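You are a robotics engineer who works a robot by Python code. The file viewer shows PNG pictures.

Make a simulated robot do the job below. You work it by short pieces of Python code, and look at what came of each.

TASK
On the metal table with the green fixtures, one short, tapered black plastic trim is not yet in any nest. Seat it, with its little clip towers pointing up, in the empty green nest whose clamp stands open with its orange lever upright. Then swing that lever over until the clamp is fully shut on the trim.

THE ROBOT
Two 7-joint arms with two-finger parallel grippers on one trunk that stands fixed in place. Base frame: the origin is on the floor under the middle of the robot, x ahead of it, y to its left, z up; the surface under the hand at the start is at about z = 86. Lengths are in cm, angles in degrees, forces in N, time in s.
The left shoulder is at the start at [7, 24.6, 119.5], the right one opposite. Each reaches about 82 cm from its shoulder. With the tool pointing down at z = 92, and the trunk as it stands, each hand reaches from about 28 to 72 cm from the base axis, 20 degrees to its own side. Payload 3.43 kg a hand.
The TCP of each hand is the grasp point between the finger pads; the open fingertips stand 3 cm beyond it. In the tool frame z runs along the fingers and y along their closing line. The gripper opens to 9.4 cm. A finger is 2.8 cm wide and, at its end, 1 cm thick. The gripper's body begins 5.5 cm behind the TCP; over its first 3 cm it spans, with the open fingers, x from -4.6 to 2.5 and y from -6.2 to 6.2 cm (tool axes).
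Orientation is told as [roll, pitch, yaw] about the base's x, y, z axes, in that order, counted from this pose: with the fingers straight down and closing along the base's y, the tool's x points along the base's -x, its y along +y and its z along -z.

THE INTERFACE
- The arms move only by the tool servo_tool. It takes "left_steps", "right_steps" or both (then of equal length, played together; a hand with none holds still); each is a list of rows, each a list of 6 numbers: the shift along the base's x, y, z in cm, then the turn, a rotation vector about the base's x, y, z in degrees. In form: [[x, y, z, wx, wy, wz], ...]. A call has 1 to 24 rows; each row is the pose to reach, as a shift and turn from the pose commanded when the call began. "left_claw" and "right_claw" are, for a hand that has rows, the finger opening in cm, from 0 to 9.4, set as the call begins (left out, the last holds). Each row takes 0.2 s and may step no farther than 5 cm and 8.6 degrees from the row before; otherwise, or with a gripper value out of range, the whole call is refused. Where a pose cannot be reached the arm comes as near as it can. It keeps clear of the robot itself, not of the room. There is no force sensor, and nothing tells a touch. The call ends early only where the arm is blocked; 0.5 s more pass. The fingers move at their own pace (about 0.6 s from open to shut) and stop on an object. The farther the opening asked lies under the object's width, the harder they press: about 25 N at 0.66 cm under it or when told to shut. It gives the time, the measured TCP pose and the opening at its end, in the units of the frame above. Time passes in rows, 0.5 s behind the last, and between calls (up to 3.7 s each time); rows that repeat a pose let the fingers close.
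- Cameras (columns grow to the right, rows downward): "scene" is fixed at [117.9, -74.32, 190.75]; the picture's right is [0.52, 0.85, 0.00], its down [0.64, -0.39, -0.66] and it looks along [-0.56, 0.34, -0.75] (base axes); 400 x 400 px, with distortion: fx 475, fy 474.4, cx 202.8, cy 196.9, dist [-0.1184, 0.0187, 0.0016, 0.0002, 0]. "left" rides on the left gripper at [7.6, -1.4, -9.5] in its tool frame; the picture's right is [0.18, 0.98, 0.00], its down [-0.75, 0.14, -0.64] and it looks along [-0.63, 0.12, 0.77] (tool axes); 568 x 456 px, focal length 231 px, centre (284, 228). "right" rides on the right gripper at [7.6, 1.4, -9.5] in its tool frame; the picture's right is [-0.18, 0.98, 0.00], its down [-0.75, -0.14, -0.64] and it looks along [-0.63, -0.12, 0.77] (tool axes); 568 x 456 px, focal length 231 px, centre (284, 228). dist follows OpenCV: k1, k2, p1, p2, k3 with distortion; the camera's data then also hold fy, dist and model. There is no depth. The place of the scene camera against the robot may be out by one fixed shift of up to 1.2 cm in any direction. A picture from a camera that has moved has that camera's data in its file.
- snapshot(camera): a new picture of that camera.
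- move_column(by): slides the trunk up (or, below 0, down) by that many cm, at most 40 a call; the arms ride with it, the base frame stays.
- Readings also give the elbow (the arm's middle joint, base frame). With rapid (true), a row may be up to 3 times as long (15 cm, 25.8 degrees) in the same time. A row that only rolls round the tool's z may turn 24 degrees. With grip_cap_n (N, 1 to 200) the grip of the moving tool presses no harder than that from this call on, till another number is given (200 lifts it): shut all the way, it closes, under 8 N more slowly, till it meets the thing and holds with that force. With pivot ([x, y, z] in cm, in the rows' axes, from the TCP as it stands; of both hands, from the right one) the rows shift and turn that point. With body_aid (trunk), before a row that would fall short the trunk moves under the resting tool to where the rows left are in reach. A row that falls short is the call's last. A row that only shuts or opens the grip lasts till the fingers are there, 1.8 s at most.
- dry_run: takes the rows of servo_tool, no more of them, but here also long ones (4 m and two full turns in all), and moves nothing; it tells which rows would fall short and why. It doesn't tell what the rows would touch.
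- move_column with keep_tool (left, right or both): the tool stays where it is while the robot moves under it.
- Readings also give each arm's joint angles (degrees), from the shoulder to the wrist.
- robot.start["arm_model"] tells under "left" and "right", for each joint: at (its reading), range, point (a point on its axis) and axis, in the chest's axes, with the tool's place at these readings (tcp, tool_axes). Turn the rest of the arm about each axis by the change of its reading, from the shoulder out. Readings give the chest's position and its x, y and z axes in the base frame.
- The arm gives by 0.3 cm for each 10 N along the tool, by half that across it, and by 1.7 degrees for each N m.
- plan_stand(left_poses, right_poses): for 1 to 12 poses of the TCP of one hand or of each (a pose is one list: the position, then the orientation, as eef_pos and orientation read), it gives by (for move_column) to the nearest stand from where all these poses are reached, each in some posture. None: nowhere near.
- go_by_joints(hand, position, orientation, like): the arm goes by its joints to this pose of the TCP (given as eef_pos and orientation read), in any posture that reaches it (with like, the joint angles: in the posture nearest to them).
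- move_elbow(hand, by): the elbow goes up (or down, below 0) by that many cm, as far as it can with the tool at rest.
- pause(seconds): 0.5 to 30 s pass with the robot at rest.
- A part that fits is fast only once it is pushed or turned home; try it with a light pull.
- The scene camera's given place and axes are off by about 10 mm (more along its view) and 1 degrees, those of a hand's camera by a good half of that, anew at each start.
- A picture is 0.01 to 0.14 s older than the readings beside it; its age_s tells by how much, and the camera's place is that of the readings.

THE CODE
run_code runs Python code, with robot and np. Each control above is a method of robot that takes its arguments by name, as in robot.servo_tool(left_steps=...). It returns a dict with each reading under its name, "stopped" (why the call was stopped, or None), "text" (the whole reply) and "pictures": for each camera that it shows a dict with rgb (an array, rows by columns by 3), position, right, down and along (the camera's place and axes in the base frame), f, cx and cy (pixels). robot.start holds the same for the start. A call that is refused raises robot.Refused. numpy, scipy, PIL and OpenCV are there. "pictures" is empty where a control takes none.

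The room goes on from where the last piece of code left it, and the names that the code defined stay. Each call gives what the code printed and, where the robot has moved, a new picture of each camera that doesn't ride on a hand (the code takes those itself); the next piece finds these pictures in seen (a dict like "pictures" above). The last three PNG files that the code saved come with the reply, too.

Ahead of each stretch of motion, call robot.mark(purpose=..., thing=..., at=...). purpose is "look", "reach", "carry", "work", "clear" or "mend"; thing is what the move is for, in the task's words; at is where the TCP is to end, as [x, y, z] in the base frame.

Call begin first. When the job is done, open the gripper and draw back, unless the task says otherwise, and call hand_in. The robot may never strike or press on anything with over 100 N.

Request:
begin()

```text
The code runs in /workdir/runs/start0.
time: 0.0
left_eef_pos: [51.18, 2.65, 112.66]
left_orientation: [0.0, 0.0, 0.1]
left_finger_gap: 9.41
left_joint angles: [146.3, -3.8, 33.1, 82.9, 6.3, -79.2, 59.0]
left_elbow: [24.97, 20.98, 142.18]
right_eef_pos: [42.25, -38.65, 118.19]
right_orientation: [0.0, 0.1, 0.0]
right_finger_gap: 9.41
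right_joint angles: [150.1, 75.4, 52.7, 107.2, 58.6, 135.5, 159.1]
right_elbow: [13.26, -52.21, 126.89]
trunk travel left (down, up): [-77.5, 6.5]
chest position: [-0.03, -0.09, 119.51]
chest axes: [[1.0, -0.0002, -0.0001], [0.0002, 1.0, 0.0002], [0.0001, -0.0002, 1.0]]
at 0 s; pictures: scene
```

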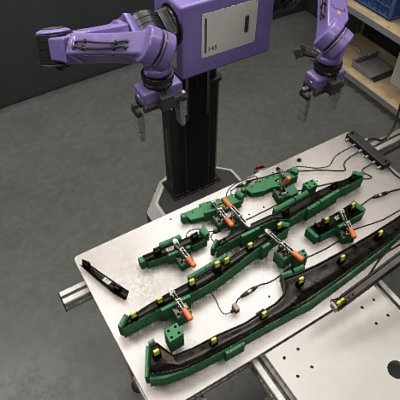

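```python
from PIL import Image
import cv2
print(robot.start.keys())
print(robot.start['arm_model'])
def save(p,name,s=1,crop=None):
    im=Image.fromarray(p['rgb'].astype(np.uint8))
    if crop: im=im.crop(crop)
    im=im.resize((int(im.width*s),int(im.height*s)),Image.LANCZOS)
    im.save(name)
P={}
for c in ['scene','left','right']:
    r=robot.snapshot(camera=c)
    P[c]=r['pictures'][c]
    print(c,{k:v for k,v in P[c].items() if k!='rgb'})
save(P['scene'],'scene.png',3)
save(P['left'],'left.png',2)
save(P['right'],'right.png',2)
```

```text
dict_keys(['stopped', 'text', 'time', 'left_eef_pos', 'left_orientation', 'left_finger_gap', 'left_joint angles', 'left_elbow', 'right_eef_pos', 'right_orientation', 'right_finger_gap', 'right_joint angles', 'right_elbow', 'trunk travel left (down, up)', 'chest position', 'chest axes', 'pictures', 'arm_model'])
{'left': {'at': [146.26, -3.81, 33.06, 82.95, 6.29, -79.21, 59.04], 'range': [[-66.0, 170.0], [-23.0, 147.0], [-147.0, 147.0], [2.0, 144.0], [-164.0, 164.0], [-164.0, 164.0], [-172.0, 172.0]], 'point': [[6.98, 17.73, 0.0], [6.98, 24.65, 0.0], [11.8, 24.07, 7.21], [25.03, 21.12, 22.56], [34.34, 15.25, 21.01], [51.16, 2.77, 12.15], [51.16, 2.77, 6.65]], 'axis': [[0.0, -1.0, 0.0002], [-0.8317, 0.0001, 0.5553], [-0.5541, 0.0663, -0.8298], [0.4847, 0.8362, -0.2568], [-0.7398, 0.5485, 0.3898], [-0.7429, -0.4453, 0.4999], [-0.0006, 0.0004, 1.0]], 'slides': [False, False, False, False, False, False, False], 'tcp': [51.17, 2.77, -6.85], 'tool_axes': [[-1.0, 0.0, -0.0006], [0.0, 1.0, -0.0004], [0.0006, -0.0004, -1.0]]}, 'right': {'at': [150.15, 75.41, 52.67, 107.16, 58.58, 135.51, 159.14], 'range': [[-66.0, 170.0], [-23.0, 147.0], [-147.0, 147.0], [2.0, 144.0], [-164.0, 164.0], [-164.0, 164.0], [-172.0, 172.0]], 'point': [[6.98, -17.68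, 0.01], [6.98, -24.61, 0.01], [8.07, -33.01, 1.91], [13.31, -52.03, 7.43], [23.36, -49.49, 11.42], [42.27, -38.65, 17.9], [42.27, -38.65, 12.4]], 'axis': [[0.0, -1.0, 0.0002], [0.8674, -0.0001, -0.4977], [0.1253, -0.9677, 0.2186], [-0.3977, 0.1529, 0.9047], [0.8315, 0.4769, 0.2849], [0.3088, 0.8091, -0.5], [0.0001, 0.0002, -1.0]], 'slides': [False, False, False, False, False, False, False], 'tcp': [42.27, -38.64, -1.1], 'tool_axes': [[-1.0, 0.0005, -0.0001], [0.0005, 1.0, 0.0001], [0.0001, 0.0002, -1.0]]}}
scene {'position': array([117.9 , -74.32, 190.75]), 'right': array([0.5203, 0.854 , 0.    ]), 'down': array([ 0.6432, -0.3919, -0.6578]), 'along': array([-0.5618,  0.3422, -0.7532]), 'f': 475.0, 'cx': 202.8, 'cy': 196.9, 'fy': 474.4, 'dist': array([-0.1184,  0.0187,  0.0016,  0.0002,  0.    ]), 'model': 'radial', 'age_s': 0.025}
left {'position': array([ 43.69,   1.23, 122.09]), 'right': array([-1.831e-01,  9.831e-01,  1.000e-04]), 'down': array([0.7531, 0.1402, 0.6429]), 'along': array([ 0.6319,  0.1177, -0.766 ]), 'f': 230.9, 'cx': 284.0, 'cy': 228.0, 'age_s': 0.042}
right {'position': array([ 34.64, -37.33, 127.95]), 'right': array([ 0.1852,  0.9827, -0.0011]), 'down': array([ 0.7531, -0.1412,  0.6426]), 'along': array([ 0.6313, -0.1199, -0.7663]), 'f': 230.9, 'cx': 284.0, 'cy': 228.0, 'age_s': 0.028}
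at 0 s; pictures: scene.png, left.png, right.png
```

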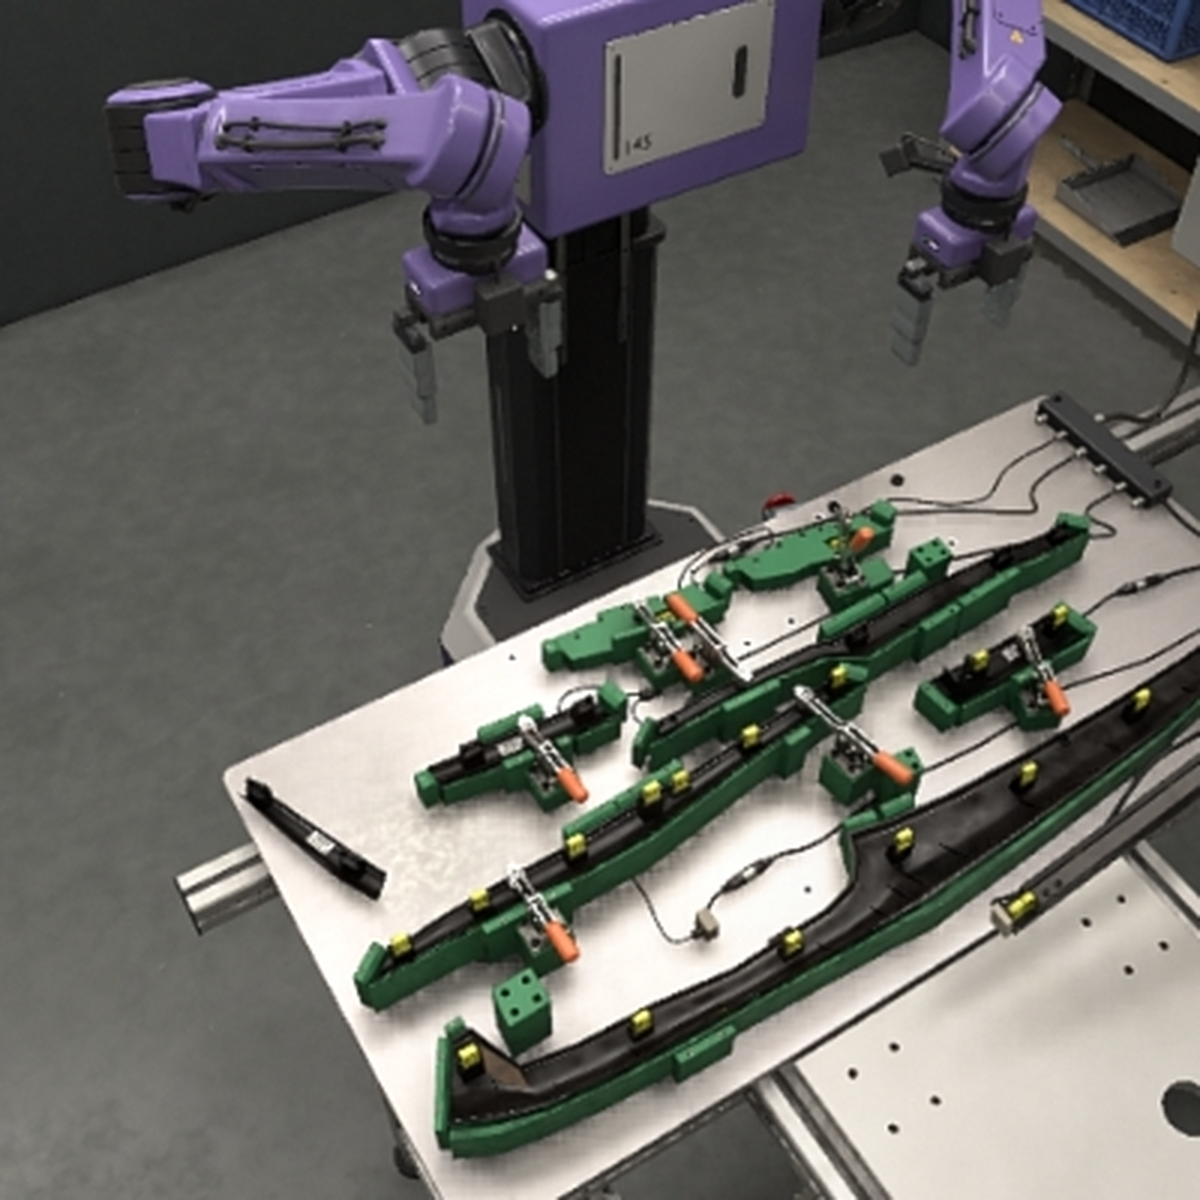

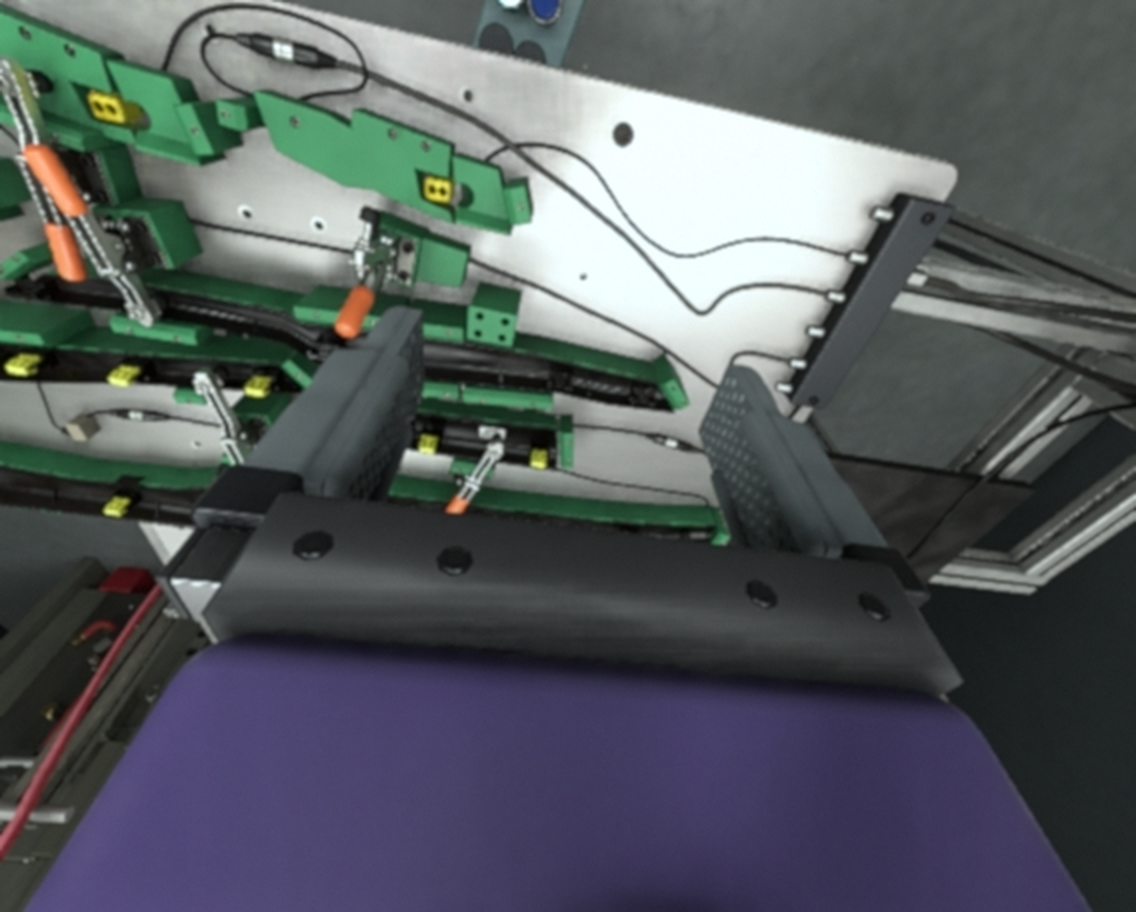

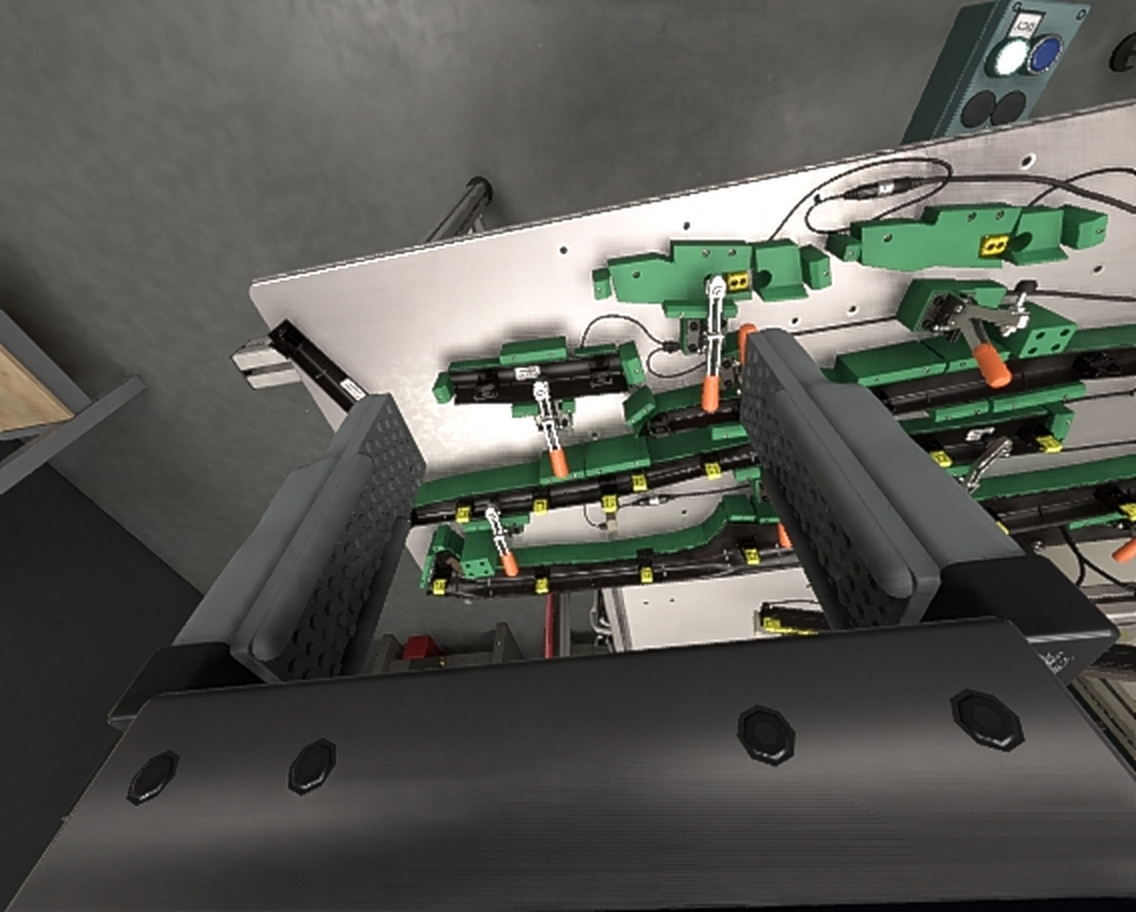

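```python
def ray(p,u,v):
    fy=p.get('fy',p['f'])
    if 'dist' in p:
        K=np.array([[p['f'],0,p['cx']],[0,fy,p['cy']],[0,0,1]])
        x,y=cv2.undistortPoints(np.array([[[u,v]]],float),K,np.array(p['dist'])).ravel()
    else:
        x=(u-p['cx'])/p['f']; y=(v-p['cy'])/fy
    d=x*np.array(p['right'])+y*np.array(p['down'])+np.array(p['along'])
    return np.array(p['position'],float),d/np.linalg.norm(d)
def onz(p,u,v,z):
    o,d=ray(p,u,v); return o+d*(z-o[2])/d[2]
def proj(p,X):
    X=np.atleast_2d(np.array(X,float))-np.array(p['position'])
    x=X@np.array(p['right']);y=X@np.array(p['down']);z=X@np.array(p['along'])
    x=x/z;y=y/z
    if 'dist' in p:
        k1,k2,p1,p2,k3=p['dist']; r2=x*x+y*y
        f=1+k1*r2+k2*r2*r2+k3*r2**3
        x,y=x*f+2*p1*x*y+p2*(r2+2*x*x), y*f+p1*(r2+2*y*y)+2*p2*x*y
    return np.stack([x*p['f']+p['cx'],y*p.get('fy',p['f'])+p['cy']],-1)
def tri(*obs):
    A=np.zeros((3,3));b=np.zeros(3);rs=[]
    for p,u,v in obs:
        o,d=ray(p,u,v);M=np.eye(3)-np.outer(d,d);A+=M;b+=M@o;rs.append((o,M))
    X=np.linalg.solve(A,b)
    return X,[round(float(np.linalg.norm(M@(X-o))),2) for o,M in rs]
from PIL import ImageDraw
def zoom(p,name,box,s,gamma=1.0,grid=10,pts=None,lines=None):
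    a=p['rgb'].astype(float)/255
    a=(a**gamma*255).clip(0,255).astype(np.uint8)
    im=Image.fromarray(a).crop(box)
    im=im.resize((int(im.width*s),int(im.height*s)),Image.BICUBIC)
    d=ImageDraw.Draw(im)
    T=lambda u,v:((u-box[0]+.5)*s,(v-box[1]+.5)*s)
    if grid:
        for u in range((box[0]//grid+1)*grid,box[2],grid):
            x=T(u,0)[0]; d.line([(x,0),(x,8)],fill=(255,0,0)); d.text((x+2,8),str(u),fill=(255,60,60))
        for v in range((box[1]//grid+1)*grid,box[3],grid):
            y=T(0,v)[1]; d.line([(0,y),(8,y)],fill=(255,0,0)); d.text((10,y-5),str(v),fill=(255,60,60))
    if pts is not None:
        for u,v in pts:
            x,y=T(u,v); d.ellipse([x-2,y-2,x+2,y+2],outline=(255,0,255))
    if lines is not None:
        for L in lines:
            d.line([T(u,v) for u,v in L],fill=(255,0,255))
    im.save(name)
zoom(P['scene'],'a.png',(65,240,145,310),12,0.6)
zoom(P['scene'],'b.png',(170,150,320,250),8,0.8)
zoom(P['right'],'c.png',(390,70,568,220),6,0.8)
```

```text
at 0 s; pictures: a.png, b.png, c.png
```

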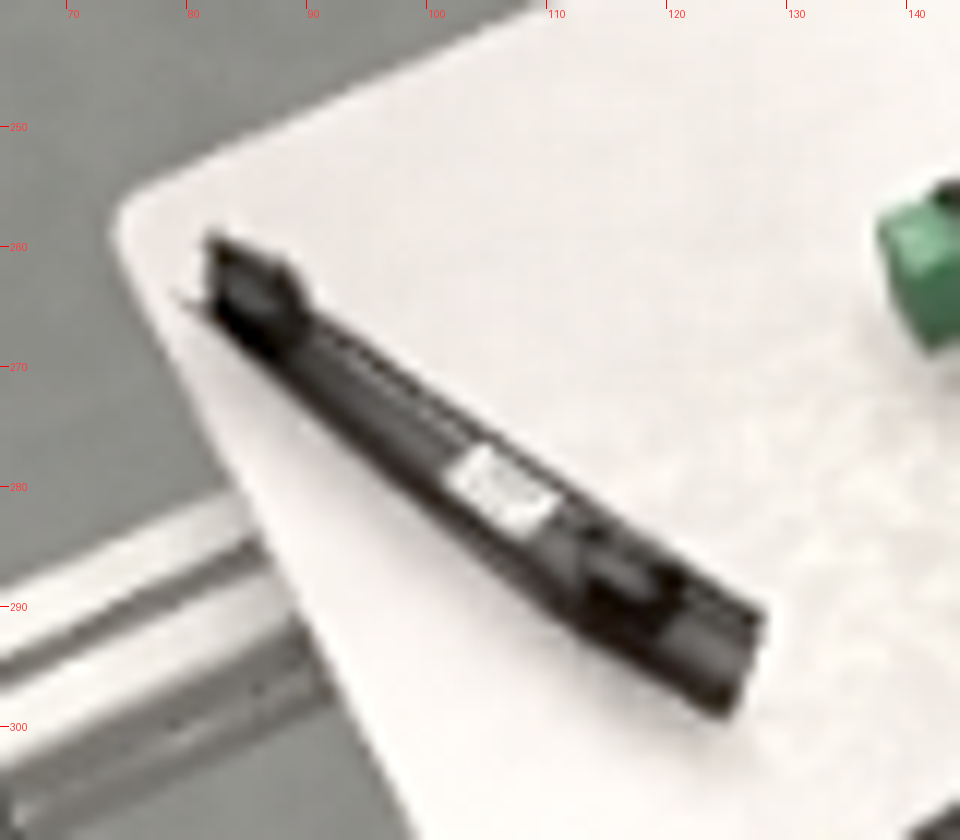

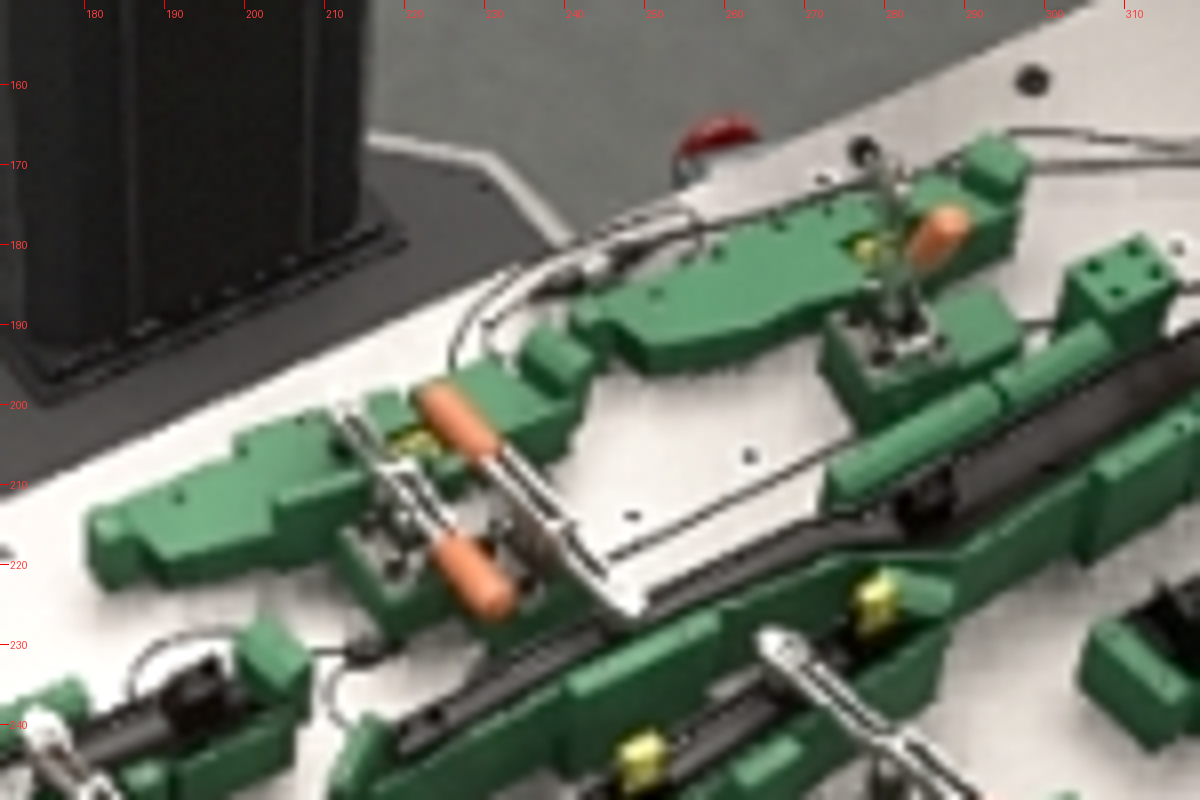

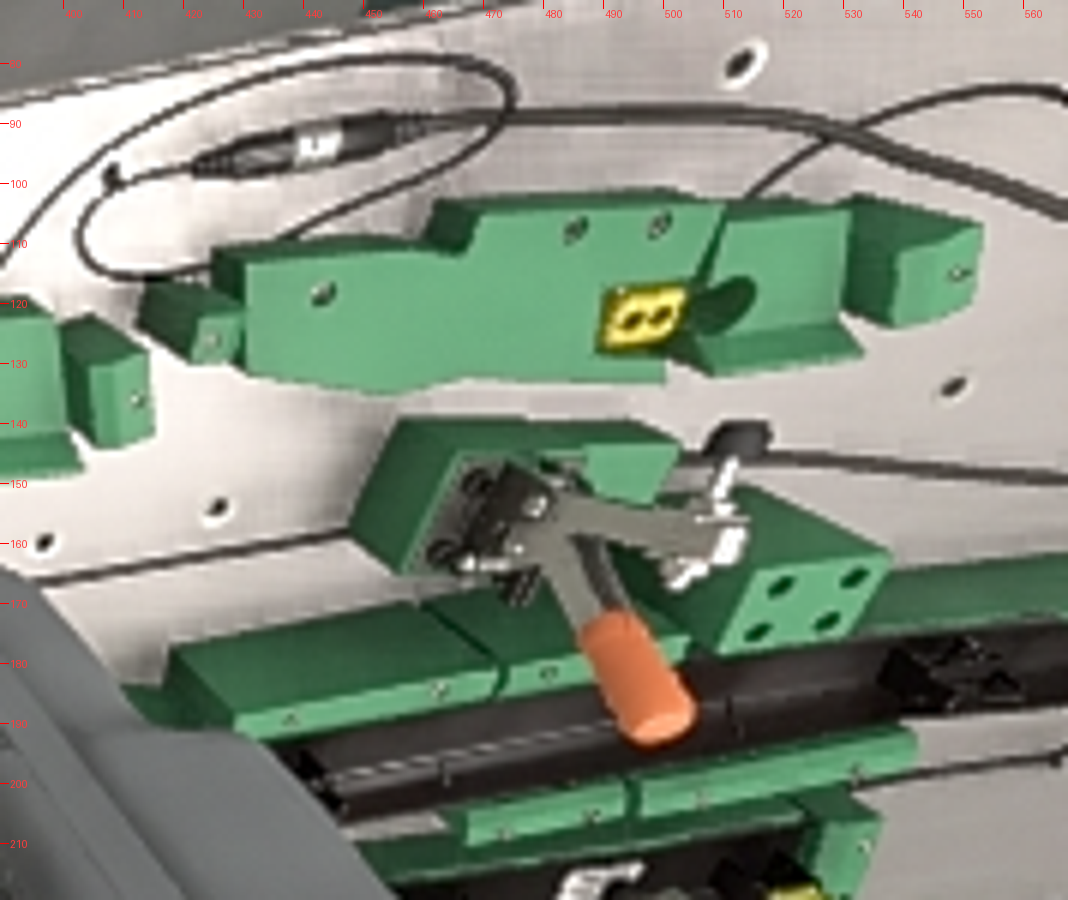

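```python
zoom(P['left'],'a.png',(100,20,290,190),6,0.9)
zoom(P['right'],'b.png',(120,130,220,220),10,0.6)
zoom(P['right'],'c.png',(200,100,430,250),5,0.7)
```

```text
at 0 s; pictures: a.png, b.png, c.png
```

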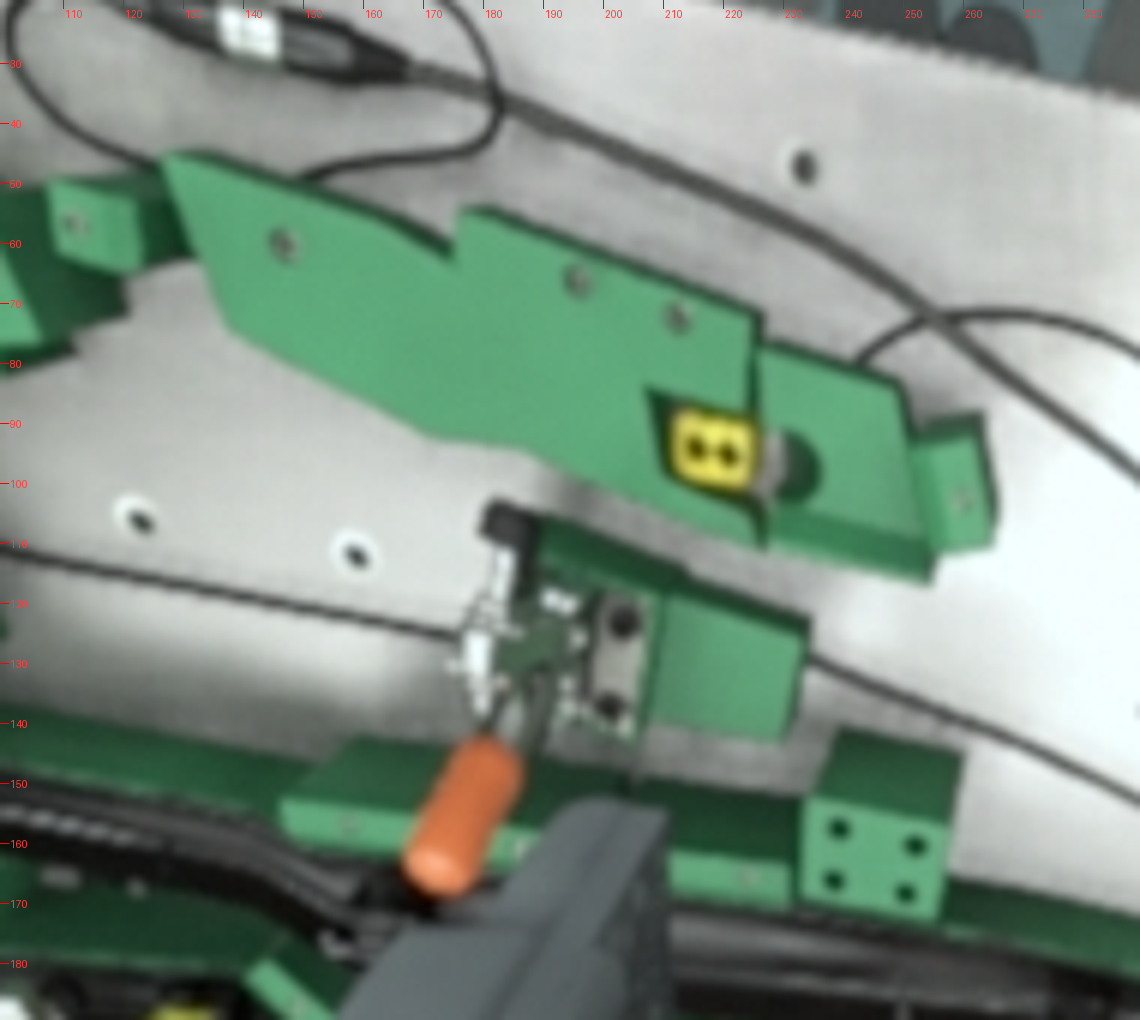

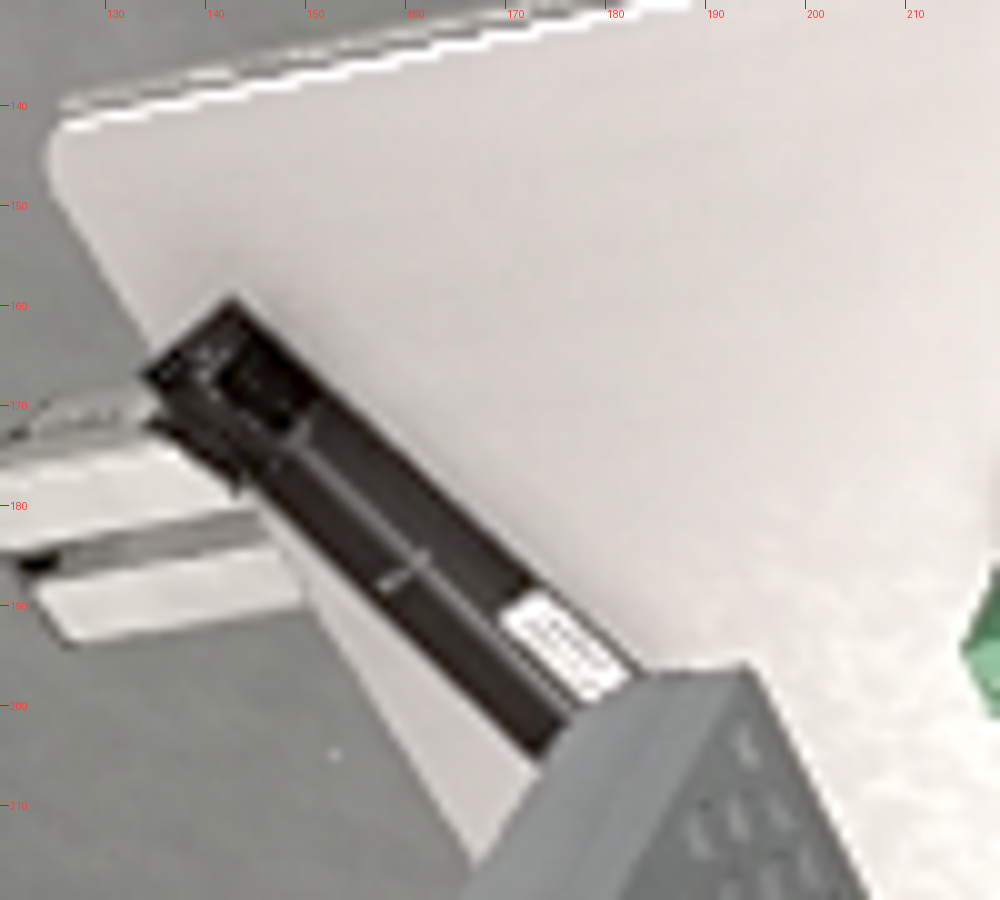

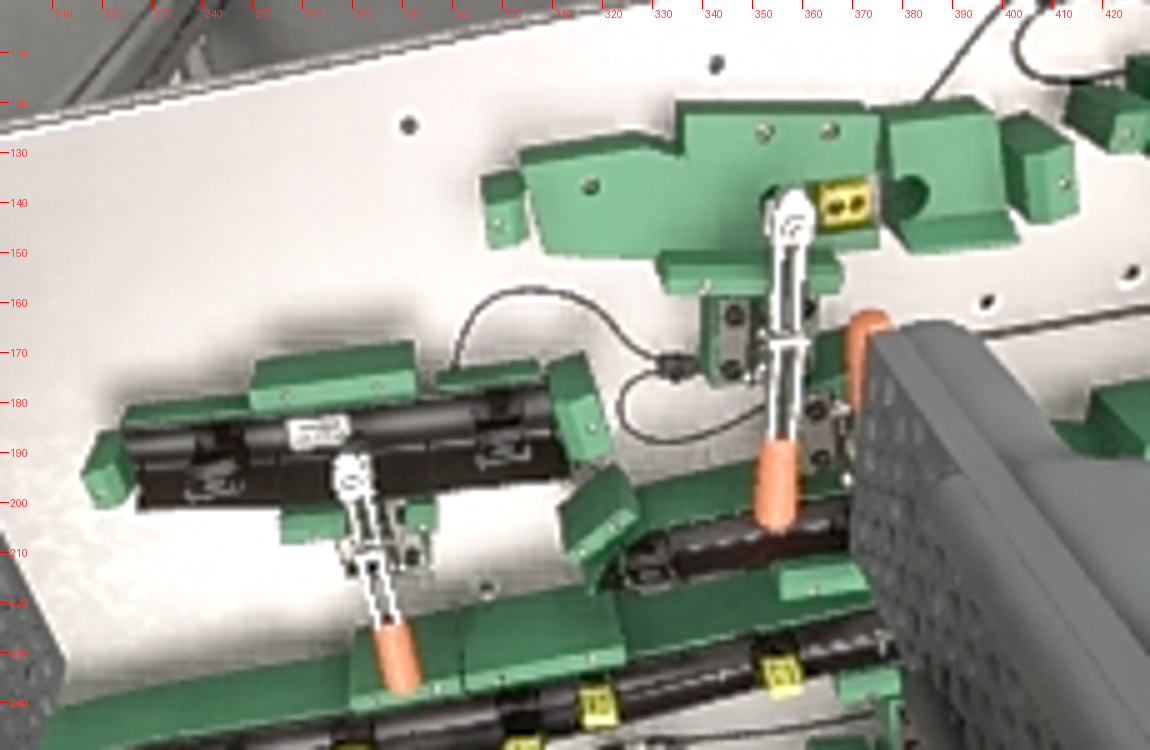

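```python
L,R,S=P['left'],P['right'],P['scene']
F={
'holeA':[(L,233.5,47.3),(R,512.7,79.7),(S,272.3,171.8)],
'holeB':[(L,122.7,106.2),(R,397,159.8),(S,248.5,214)],
'holeC':[(L,158.8,111.8),(R,425.8,154),(S,263.3,206.4)],
'holeD':[(L,291.5,138),(R,548.5,134),(S,316.8,180.5)],
's1':[(L,146.7,60),(R,443.2,118.5),(S,251.4,186)],
's2':[(L,196,66.2),(R,485.3,107.6),(S,266.9,177.3)],
's3':[(L,212.3,72.3),(R,499.3,106.7),(S,273.1,175.8)],
'e1':[(L,112,56.7),(R,425,126.3)],
'e2':[(L,260,102.3),(R,549.3,115)],
'y1':[(L,215.5,94),(R,495,122.8)],
'y2':[(L,220.8,95),(R,499.6,122)],
'tip':[(L,173,164),(R,499,188.5),(S,288,177.5)],
'pad':[(L,184,106),(R,512.8,142.5),(S,277.3,168.3)],
'label':[(R,176,194),(S,106.4,280.3)],
'holeE':[(R,281.3,124.7),(S,170.3,218.8)],
'holeF':[(R,342.7,112.5)],
}
for k,o in F.items():
    if len(o)<2: continue
    X,e=tri(*o); print(k,X.round(2),e, tri(*o[:2])[0].round(2),tri(*o[:2])[1])
```

```text
holeA [45.36 -5.07 88.76] [0.99, 0.81, 1.04] [46.06 -4.52 86.95] [0.08, 0.08]
holeB [ 54.68 -19.93  88.11] [1.25, 0.98, 1.2] [ 55.9  -19.79  86.28] [0.45, 0.45]
holeC [ 54.53 -15.01  88.26] [1.08, 0.99, 1.02] [ 55.64 -14.8   86.48] [0.43, 0.43]
holeD [54.6   3.79 88.99] [0.54, 0.82, 0.51] [55.35  4.4  87.52] [0.35, 0.35]
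s1 [ 48.21 -14.63  90.34] [1.22, 0.92, 1.29] [ 49.18 -14.33  88.51] [0.24, 0.24]
s2 [47.77 -8.98 90.6 ] [1.08, 0.9, 1.14] [48.64 -8.54 88.81] [0.2, 0.2]
s3 [48.07 -7.07 90.61] [0.95, 0.83, 1.01] [48.86 -6.6  88.97] [0.18, 0.18]
e1 [ 49.4  -17.57  89.72] [0.25, 0.25] [ 49.4  -17.57  89.72] [0.25, 0.25]
e2 [50.63 -0.51 91.  ] [0.23, 0.23] [50.63 -0.51 91.  ] [0.23, 0.23]
y1 [51.22 -6.28 88.88] [0.26, 0.26] [51.22 -6.28 88.88] [0.26, 0.26]
y2 [51.21 -5.62 88.89] [0.27, 0.27] [51.21 -5.62 88.89] [0.27, 0.27]
tip [56.35 -9.49 98.84] [0.95, 0.94, 0.92] [57.44 -9.14 97.6 ] [0.44, 0.44]
pad [50.72 -8.46 96.78] [0.92, 0.9, 0.99] [51.59 -8.08 95.45] [0.34, 0.34]
label [ 53.77 -62.6   89.67] [0.42, 0.42] [ 53.77 -62.6   89.67] [0.42, 0.42]
holeE [ 45.05 -39.99  90.1 ] [0.22, 0.22] [ 45.05 -39.99  90.1 ] [0.22, 0.22]
at 0 s; pictures: none, as the robot has not moved
```

```python
zoom(P['right'],'a.png',(100,150,300,360),5,0.7)
zoom(P['right'],'b.png',(340,140,568,350),5,0.7)
zoom(P['left'],'c.png',(80,130,490,360),3,0.7,grid=20)
```

```text
at 0 s; pictures: a.png, b.png, c.png
```

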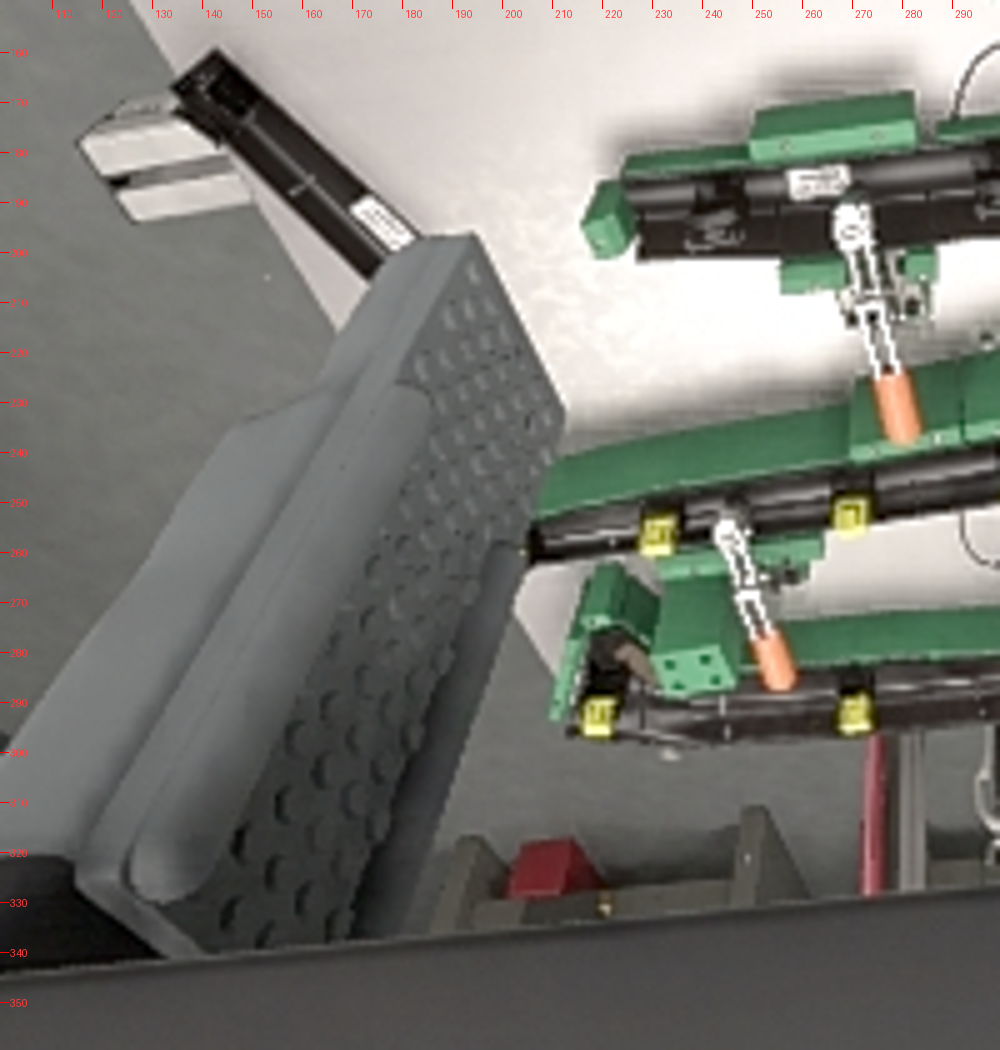

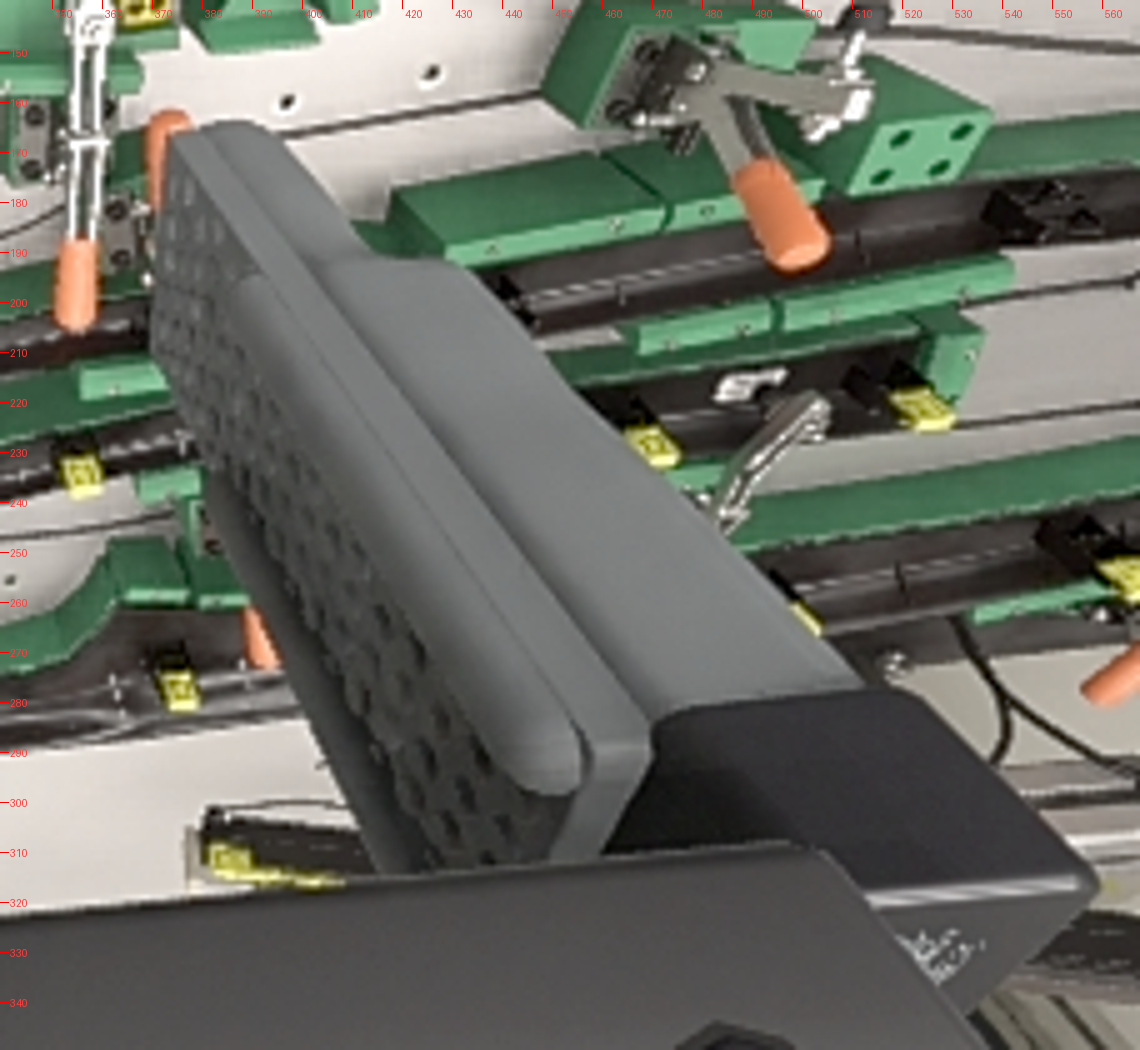

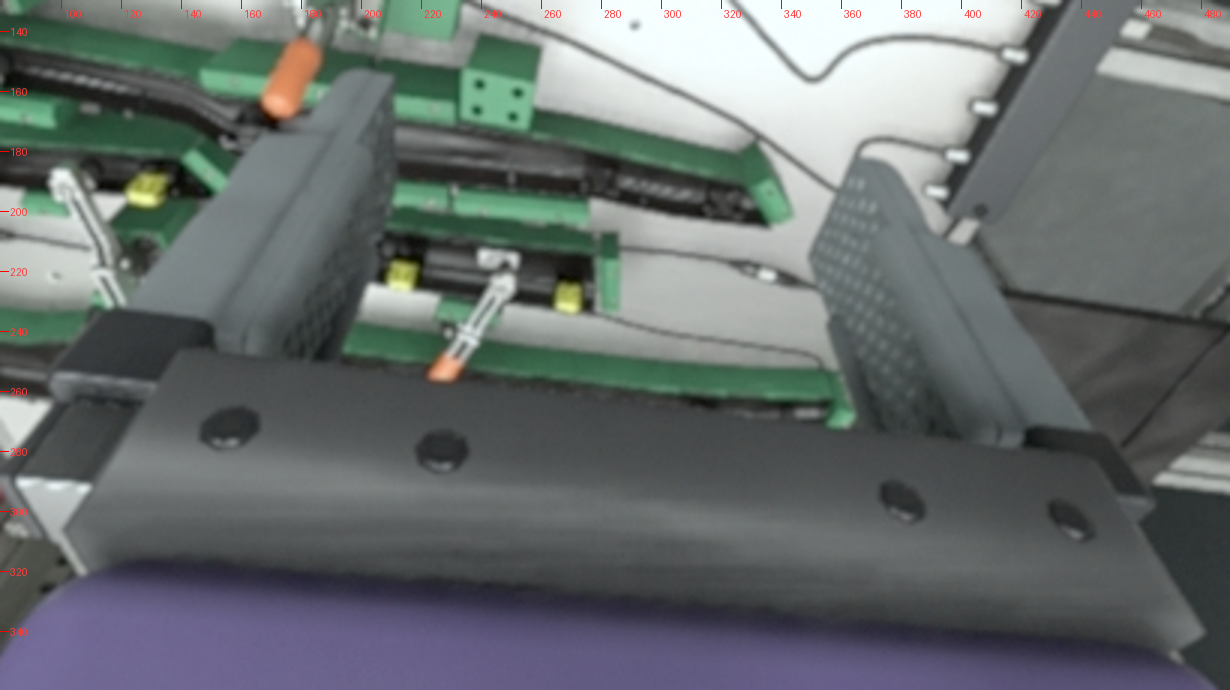

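```python
from scipy.spatial.transform import Rotation as Rot
from scipy.optimize import least_squares
R0=np.diag([-1.,1,-1])
def toolR(o): return Rot.from_euler('xyz',o,degrees=True).as_matrix()@R0
def snap(c):
    r=robot.snapshot(camera=c); p=dict(r['pictures'][c]); p['cam']=c
    if c!='scene':
        if c+'_eef_pos' in r: src=r
        else: src=LAST
        p['tcp']=np.array(src[c+'_eef_pos']); p['ori']=np.array(src[c+'_orientation']); p['gap']=src[c+'_finger_gap']
    return p
LAST=robot.start
r=robot.snapshot(camera='right'); print(r.keys()); print(r['text'])
for c in P:
    P[c]['cam']=c
    if c!='scene':
        P[c]['tcp']=np.array(r.get(c+'_eef_pos',robot.start[c+'_eef_pos'])); P[c]['ori']=np.array(r.get(c+'_orientation',robot.start[c+'_orientation'])); P[c]['gap']=9.41
        Rt=toolR(P[c]['ori']); print(c,Rt.T@(P[c]['position']-P[c]['tcp']),(Rt.T@np.array([P[c]['right'],P[c]['down'],P[c]['along']]).T).T)
```

```text
dict_keys(['stopped', 'text', 'taken', 'pictures'])
taken
left [ 7.49246696 -1.40692533 -9.43      ] [[ 1.81383889e-01  9.83418072e-01 -1.00000000e-04]
 [-7.53343548e-01  1.38885380e-01 -6.42900000e-01]
 [-6.32104463e-01  1.16596948e-01  7.66000000e-01]]
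right [ 7.62702281  1.32       -9.74670319] [[-1.85201638e-01  9.82700000e-01  7.76763511e-04]
 [-7.51977305e-01 -1.41200000e-01 -6.43913428e-01]
 [-6.32636484e-01 -1.19900000e-01  7.65197007e-01]]
at 0 s; pictures: none, as the robot has not moved
```

```python
def mount(c):
    s=1 if c=='right' else -1
    a=np.radians(10.6)*s; t=np.radians(40)
    right=np.array([-np.sin(a),np.cos(a),0]); h=np.array([-np.cos(a),-np.sin(a),0])
    along=h*np.sin(t)+np.array([0,0,np.cos(t)]); down=h*np.cos(t)-np.array([0,0,np.sin(t)])
    return np.array([7.6,1.4*s,-9.5]),np.array([right,down,along]).T
def camR(p):
    M=np.array([p['right'],p['down'],p['along']]).T
    U,_,Vt=np.linalg.svd(M); return U@Vt
DEL={c:np.zeros(6) for c in ['left','right','scene']}
def cor(p,D=None):
    D=(D or DEL)[p['cam']]; M=camR(p); q=dict(p)
    q['position']=np.array(p['position'])+M@D[:3]
    M2=M@Rot.from_rotvec(np.radians(D[3:])).as_matrix()
    q['right'],q['down'],q['along']=M2.T
    return q
def toolcam(c):
    o,M=mount(c); q={k:P[c][k] for k in ['f','cx','cy','cam']}; q['position']=o; q['right'],q['down'],q['along']=M.T
    return q
def toolpose(p):
    o,M=mount(p['cam']); Rt=camR(p)@M.T
    return np.array(p['position'])-Rt@o,Rt
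TC={c:toolcam(c) for c in ['left','right']}
# tool-frame observations: (cam, fn(params)->xyz, u, v)
TO=[]
def tipf(sx,sy,gap): return lambda g: np.array([sx*g[0],sy*(gap/2+g[1]),3.0+g[2]])
for c,sx,sy,u,v in [('right',1,-1,194.5,196.7),('right',-1,-1,213,232),('right',1,1,373.3,166.5),('right',-1,1,369.8,210),
   ('left',1,-1,210.7,154.5),('left',-1,-1,210.5,193),('left',1,1,366.5,182),('left',-1,1,349.3,215.5)]:
    TO.append((c,tipf(sx,sy,9.41),u,v,1.0))
def scr(i): return lambda g: np.array([g[3],g[5+i],g[4]])
for i,(u,v) in enumerate([(76.5,388.5),(156,383.3),(383,367.3),(493.5,359.7)]): TO.append(('right',scr(i),u,v,1.0))
for i,(u,v) in enumerate([(156.3,272.3),(227,280),(380.5,297),(437,303)]): TO.append(('left',scr(i),u,v,1.0))
G0=np.array([1.4,0,0,2.5,-6,-4,-2,2,4]); GS=np.array([.2,.05,.1,.3,2,3,3,3,3])
def bundle(F,verbose=True,TOw=1.0,fs=1.0):
    global DEL,X3,G
    keys=[k for k in F if len(F[k])>=2]
    X0=np.array([tri(*[(cor(p),u,v) for p,u,v in F[k]])[0] for k in keys])
    cs=['left','right','scene']
    sig={'left':[.7,.7,1.2,.6,.6,.6],'right':[.7,.7,1.2,.6,.6,.6],'scene':[1.2,1.2,2,1,1,1]}
    def res(x,det=False):
        D={c:x[6*i:6*i+6] for i,c in enumerate(cs)}; g=x[18:27]; X=x[27:].reshape(-1,3)
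        out=[D[c]/np.array(sig[c]) for c in cs]+[(g-G0)/GS]
        cache={};dd={}
        for k,Xk in zip(keys,X):
            dd[k]=[]
            for p,u,v in F[k]:
                if id(p) not in cache: cache[id(p)]=cor(p,D)
                e=proj(cache[id(p)],Xk)[0]-[u,v]; out.append(e/0.5); dd[k].append(e.round(1).tolist())
        tc={c:cor(TC[c],D) for c in TC}; dd['tool']=[]
        for c,fn,u,v,s in TO:
            e=proj(tc[c],fn(g))[0]-[u,v]; out.append(e/s*TOw); dd['tool'].append(e.round(1).tolist())
        return dd if det else np.concatenate(out)
    x0=np.concatenate([DEL[c] for c in cs]+[G0,X0.ravel()])
    s=least_squares(res,x0,loss='soft_l1',f_scale=2.0)
    x=s.x; DEL={c:x[6*i:6*i+6].copy() for i,c in enumerate(cs)}; G=x[18:27]; X3=dict(zip(keys,x[27:].reshape(-1,3)))
    dd=res(x,True)
    print('cost',s.cost)
    for c in cs: print(c,DEL[c].round(2))
    print('G',G.round(2),dd['tool'])
    if verbose:
        for k in keys: print(k,X3[k].round(2),dd[k])
bundle(F)
```

```text
cost 10.721822411343217
left [-0.14  0.31 -0.18 -0.5  -0.17  0.03]
right [-0.02 -0.68  1.76  0.18  0.08  0.05]
scene [ 0.35  0.64 -0.54 -1.26  0.31 -0.3 ]
G [ 1.32  0.01 -0.01  2.42 -6.21 -3.81 -2.08  2.13  3.86] [[-0.3, -0.4], [-0.3, 0.7], [0.1, -0.4], [0.8, -0.7], [-0.2, 0.7], [0.9, 0.9], [-1.7, -0.2], [0.1, -0.4], [0.2, 0.2], [0.0, -0.1], [-0.1, 0.1], [-0.1, -0.0], [-0.2, -0.4], [-0.0, -0.2], [0.2, 0.0], [0.3, 0.3]]
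holeA [46.53 -4.9  85.63] [[0.1, -0.2], [-0.0, 0.2], [-0.0, -0.1]]
holeB [ 56.21 -20.37  85.71] [[-0.0, 0.0], [-0.1, -0.1], [0.3, -0.1]]
holeC [ 56.06 -15.36  85.69] [[0.0, 0.2], [0.1, -0.1], [-0.4, 0.0]]
holeD [56.26  4.53 85.63] [[0.0, 0.1], [-0.1, -0.1], [-0.0, -0.1]]
s1 [ 49.54 -14.94  87.73] [[-0.1, -0.0], [0.1, -0.0], [0.1, 0.3]]
s2 [49.09 -9.07 87.72] [[-0.1, -0.1], [0.1, -0.0], [0.1, 0.3]]
s3 [49.36 -7.07 87.73] [[0.1, -0.1], [-0.1, 0.1], [-0.1, -0.2]]
e1 [ 49.71 -18.22  89.09] [[0.0, -0.1], [-0.0, 0.1]]
e2 [51.28 -0.72 89.41] [[-0.0, 0.1], [0.0, -0.1]]
y1 [51.76 -6.73 87.63] [[-0.0, 0.0], [0.0, -0.0]]
y2 [51.76 -6.05 87.6 ] [[-0.0, 0.1], [0.0, -0.1]]
tip [58.01 -9.73 96.6 ] [[0.1, -0.6], [0.0, 0.7], [0.3, 0.0]]
pad [52.09 -8.67 94.3 ] [[-0.0, 0.3], [-0.0, -0.3], [-0.2, -0.1]]
label [ 55.34 -63.38  85.97] [[0.1, 0.0], [-0.1, -0.0]]
holeE [ 46.35 -39.99  85.63] [[-0.0, -0.0], [0.1, -0.0]]
at 0 s; pictures: none, as the robot has not moved
```

```python
def ortho(p,z,xr,yr,s=40,gamma=0.8,name=None,lines=None):
    q=cor(p)
    xs=np.arange(xr[0],xr[1],1/s); ys=np.arange(yr[0],yr[1],1/s)
    Xg,Yg=np.meshgrid(xs,ys,indexing='ij')
    Z=z(Xg,Yg) if callable(z) else np.full_like(Xg,z)
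    uv=proj(q,np.stack([Xg,Yg,Z],-1).reshape(-1,3)).reshape(*Xg.shape,2).astype(np.float32)
    a=cv2.remap(p['rgb'],uv[...,0],uv[...,1],cv2.INTER_CUBIC)
    a=((a/255.)**gamma*255).astype(np.uint8)
    im=Image.fromarray(a); d=ImageDraw.Draw(im)
    for x in range(int(np.ceil(xr[0])),int(xr[1])+1):
        d.text((2,(x-xr[0])*s-5),str(x),fill=(255,0,0))
        for y in range(int(np.ceil(yr[0])),int(yr[1])+1):
            c,r=(y-yr[0])*s,(x-xr[0])*s; d.ellipse([c-1,r-1,c+1,r+1],fill=(255,0,0))
    for y in range(int(np.ceil(yr[0])),int(yr[1])+1): d.text(((y-yr[0])*s-8,2),str(y),fill=(255,0,0))
    if lines is not None:
        for Ln in lines: d.line([((y-yr[0])*s,(x-xr[0])*s) for x,y in np.array(Ln)[:,:2]],fill=(255,0,255))
    if name: im.save(name)
    return im
def cat(ims,name,h=True):
    W=sum(i.width for i in ims) if h else max(i.width for i in ims); H=max(i.height for i in ims) if h else sum(i.height for i in ims)
    o=Image.new('RGB',(W,H)); k=0
    for i in ims:
        o.paste(i,(k,0) if h else (0,k)); k+=i.width if h else i.height
    o.save(name)
cat([ortho(p,87.7,(46,56),(-21,2),45) for p in (L,R,S)],'a.png',False)
cat([ortho(p,86.3,(44,66),(-71,-56),40,0.6) for p in (R,S)],'b.png')
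```

```text
at 0 s; pictures: a.png, b.png
```

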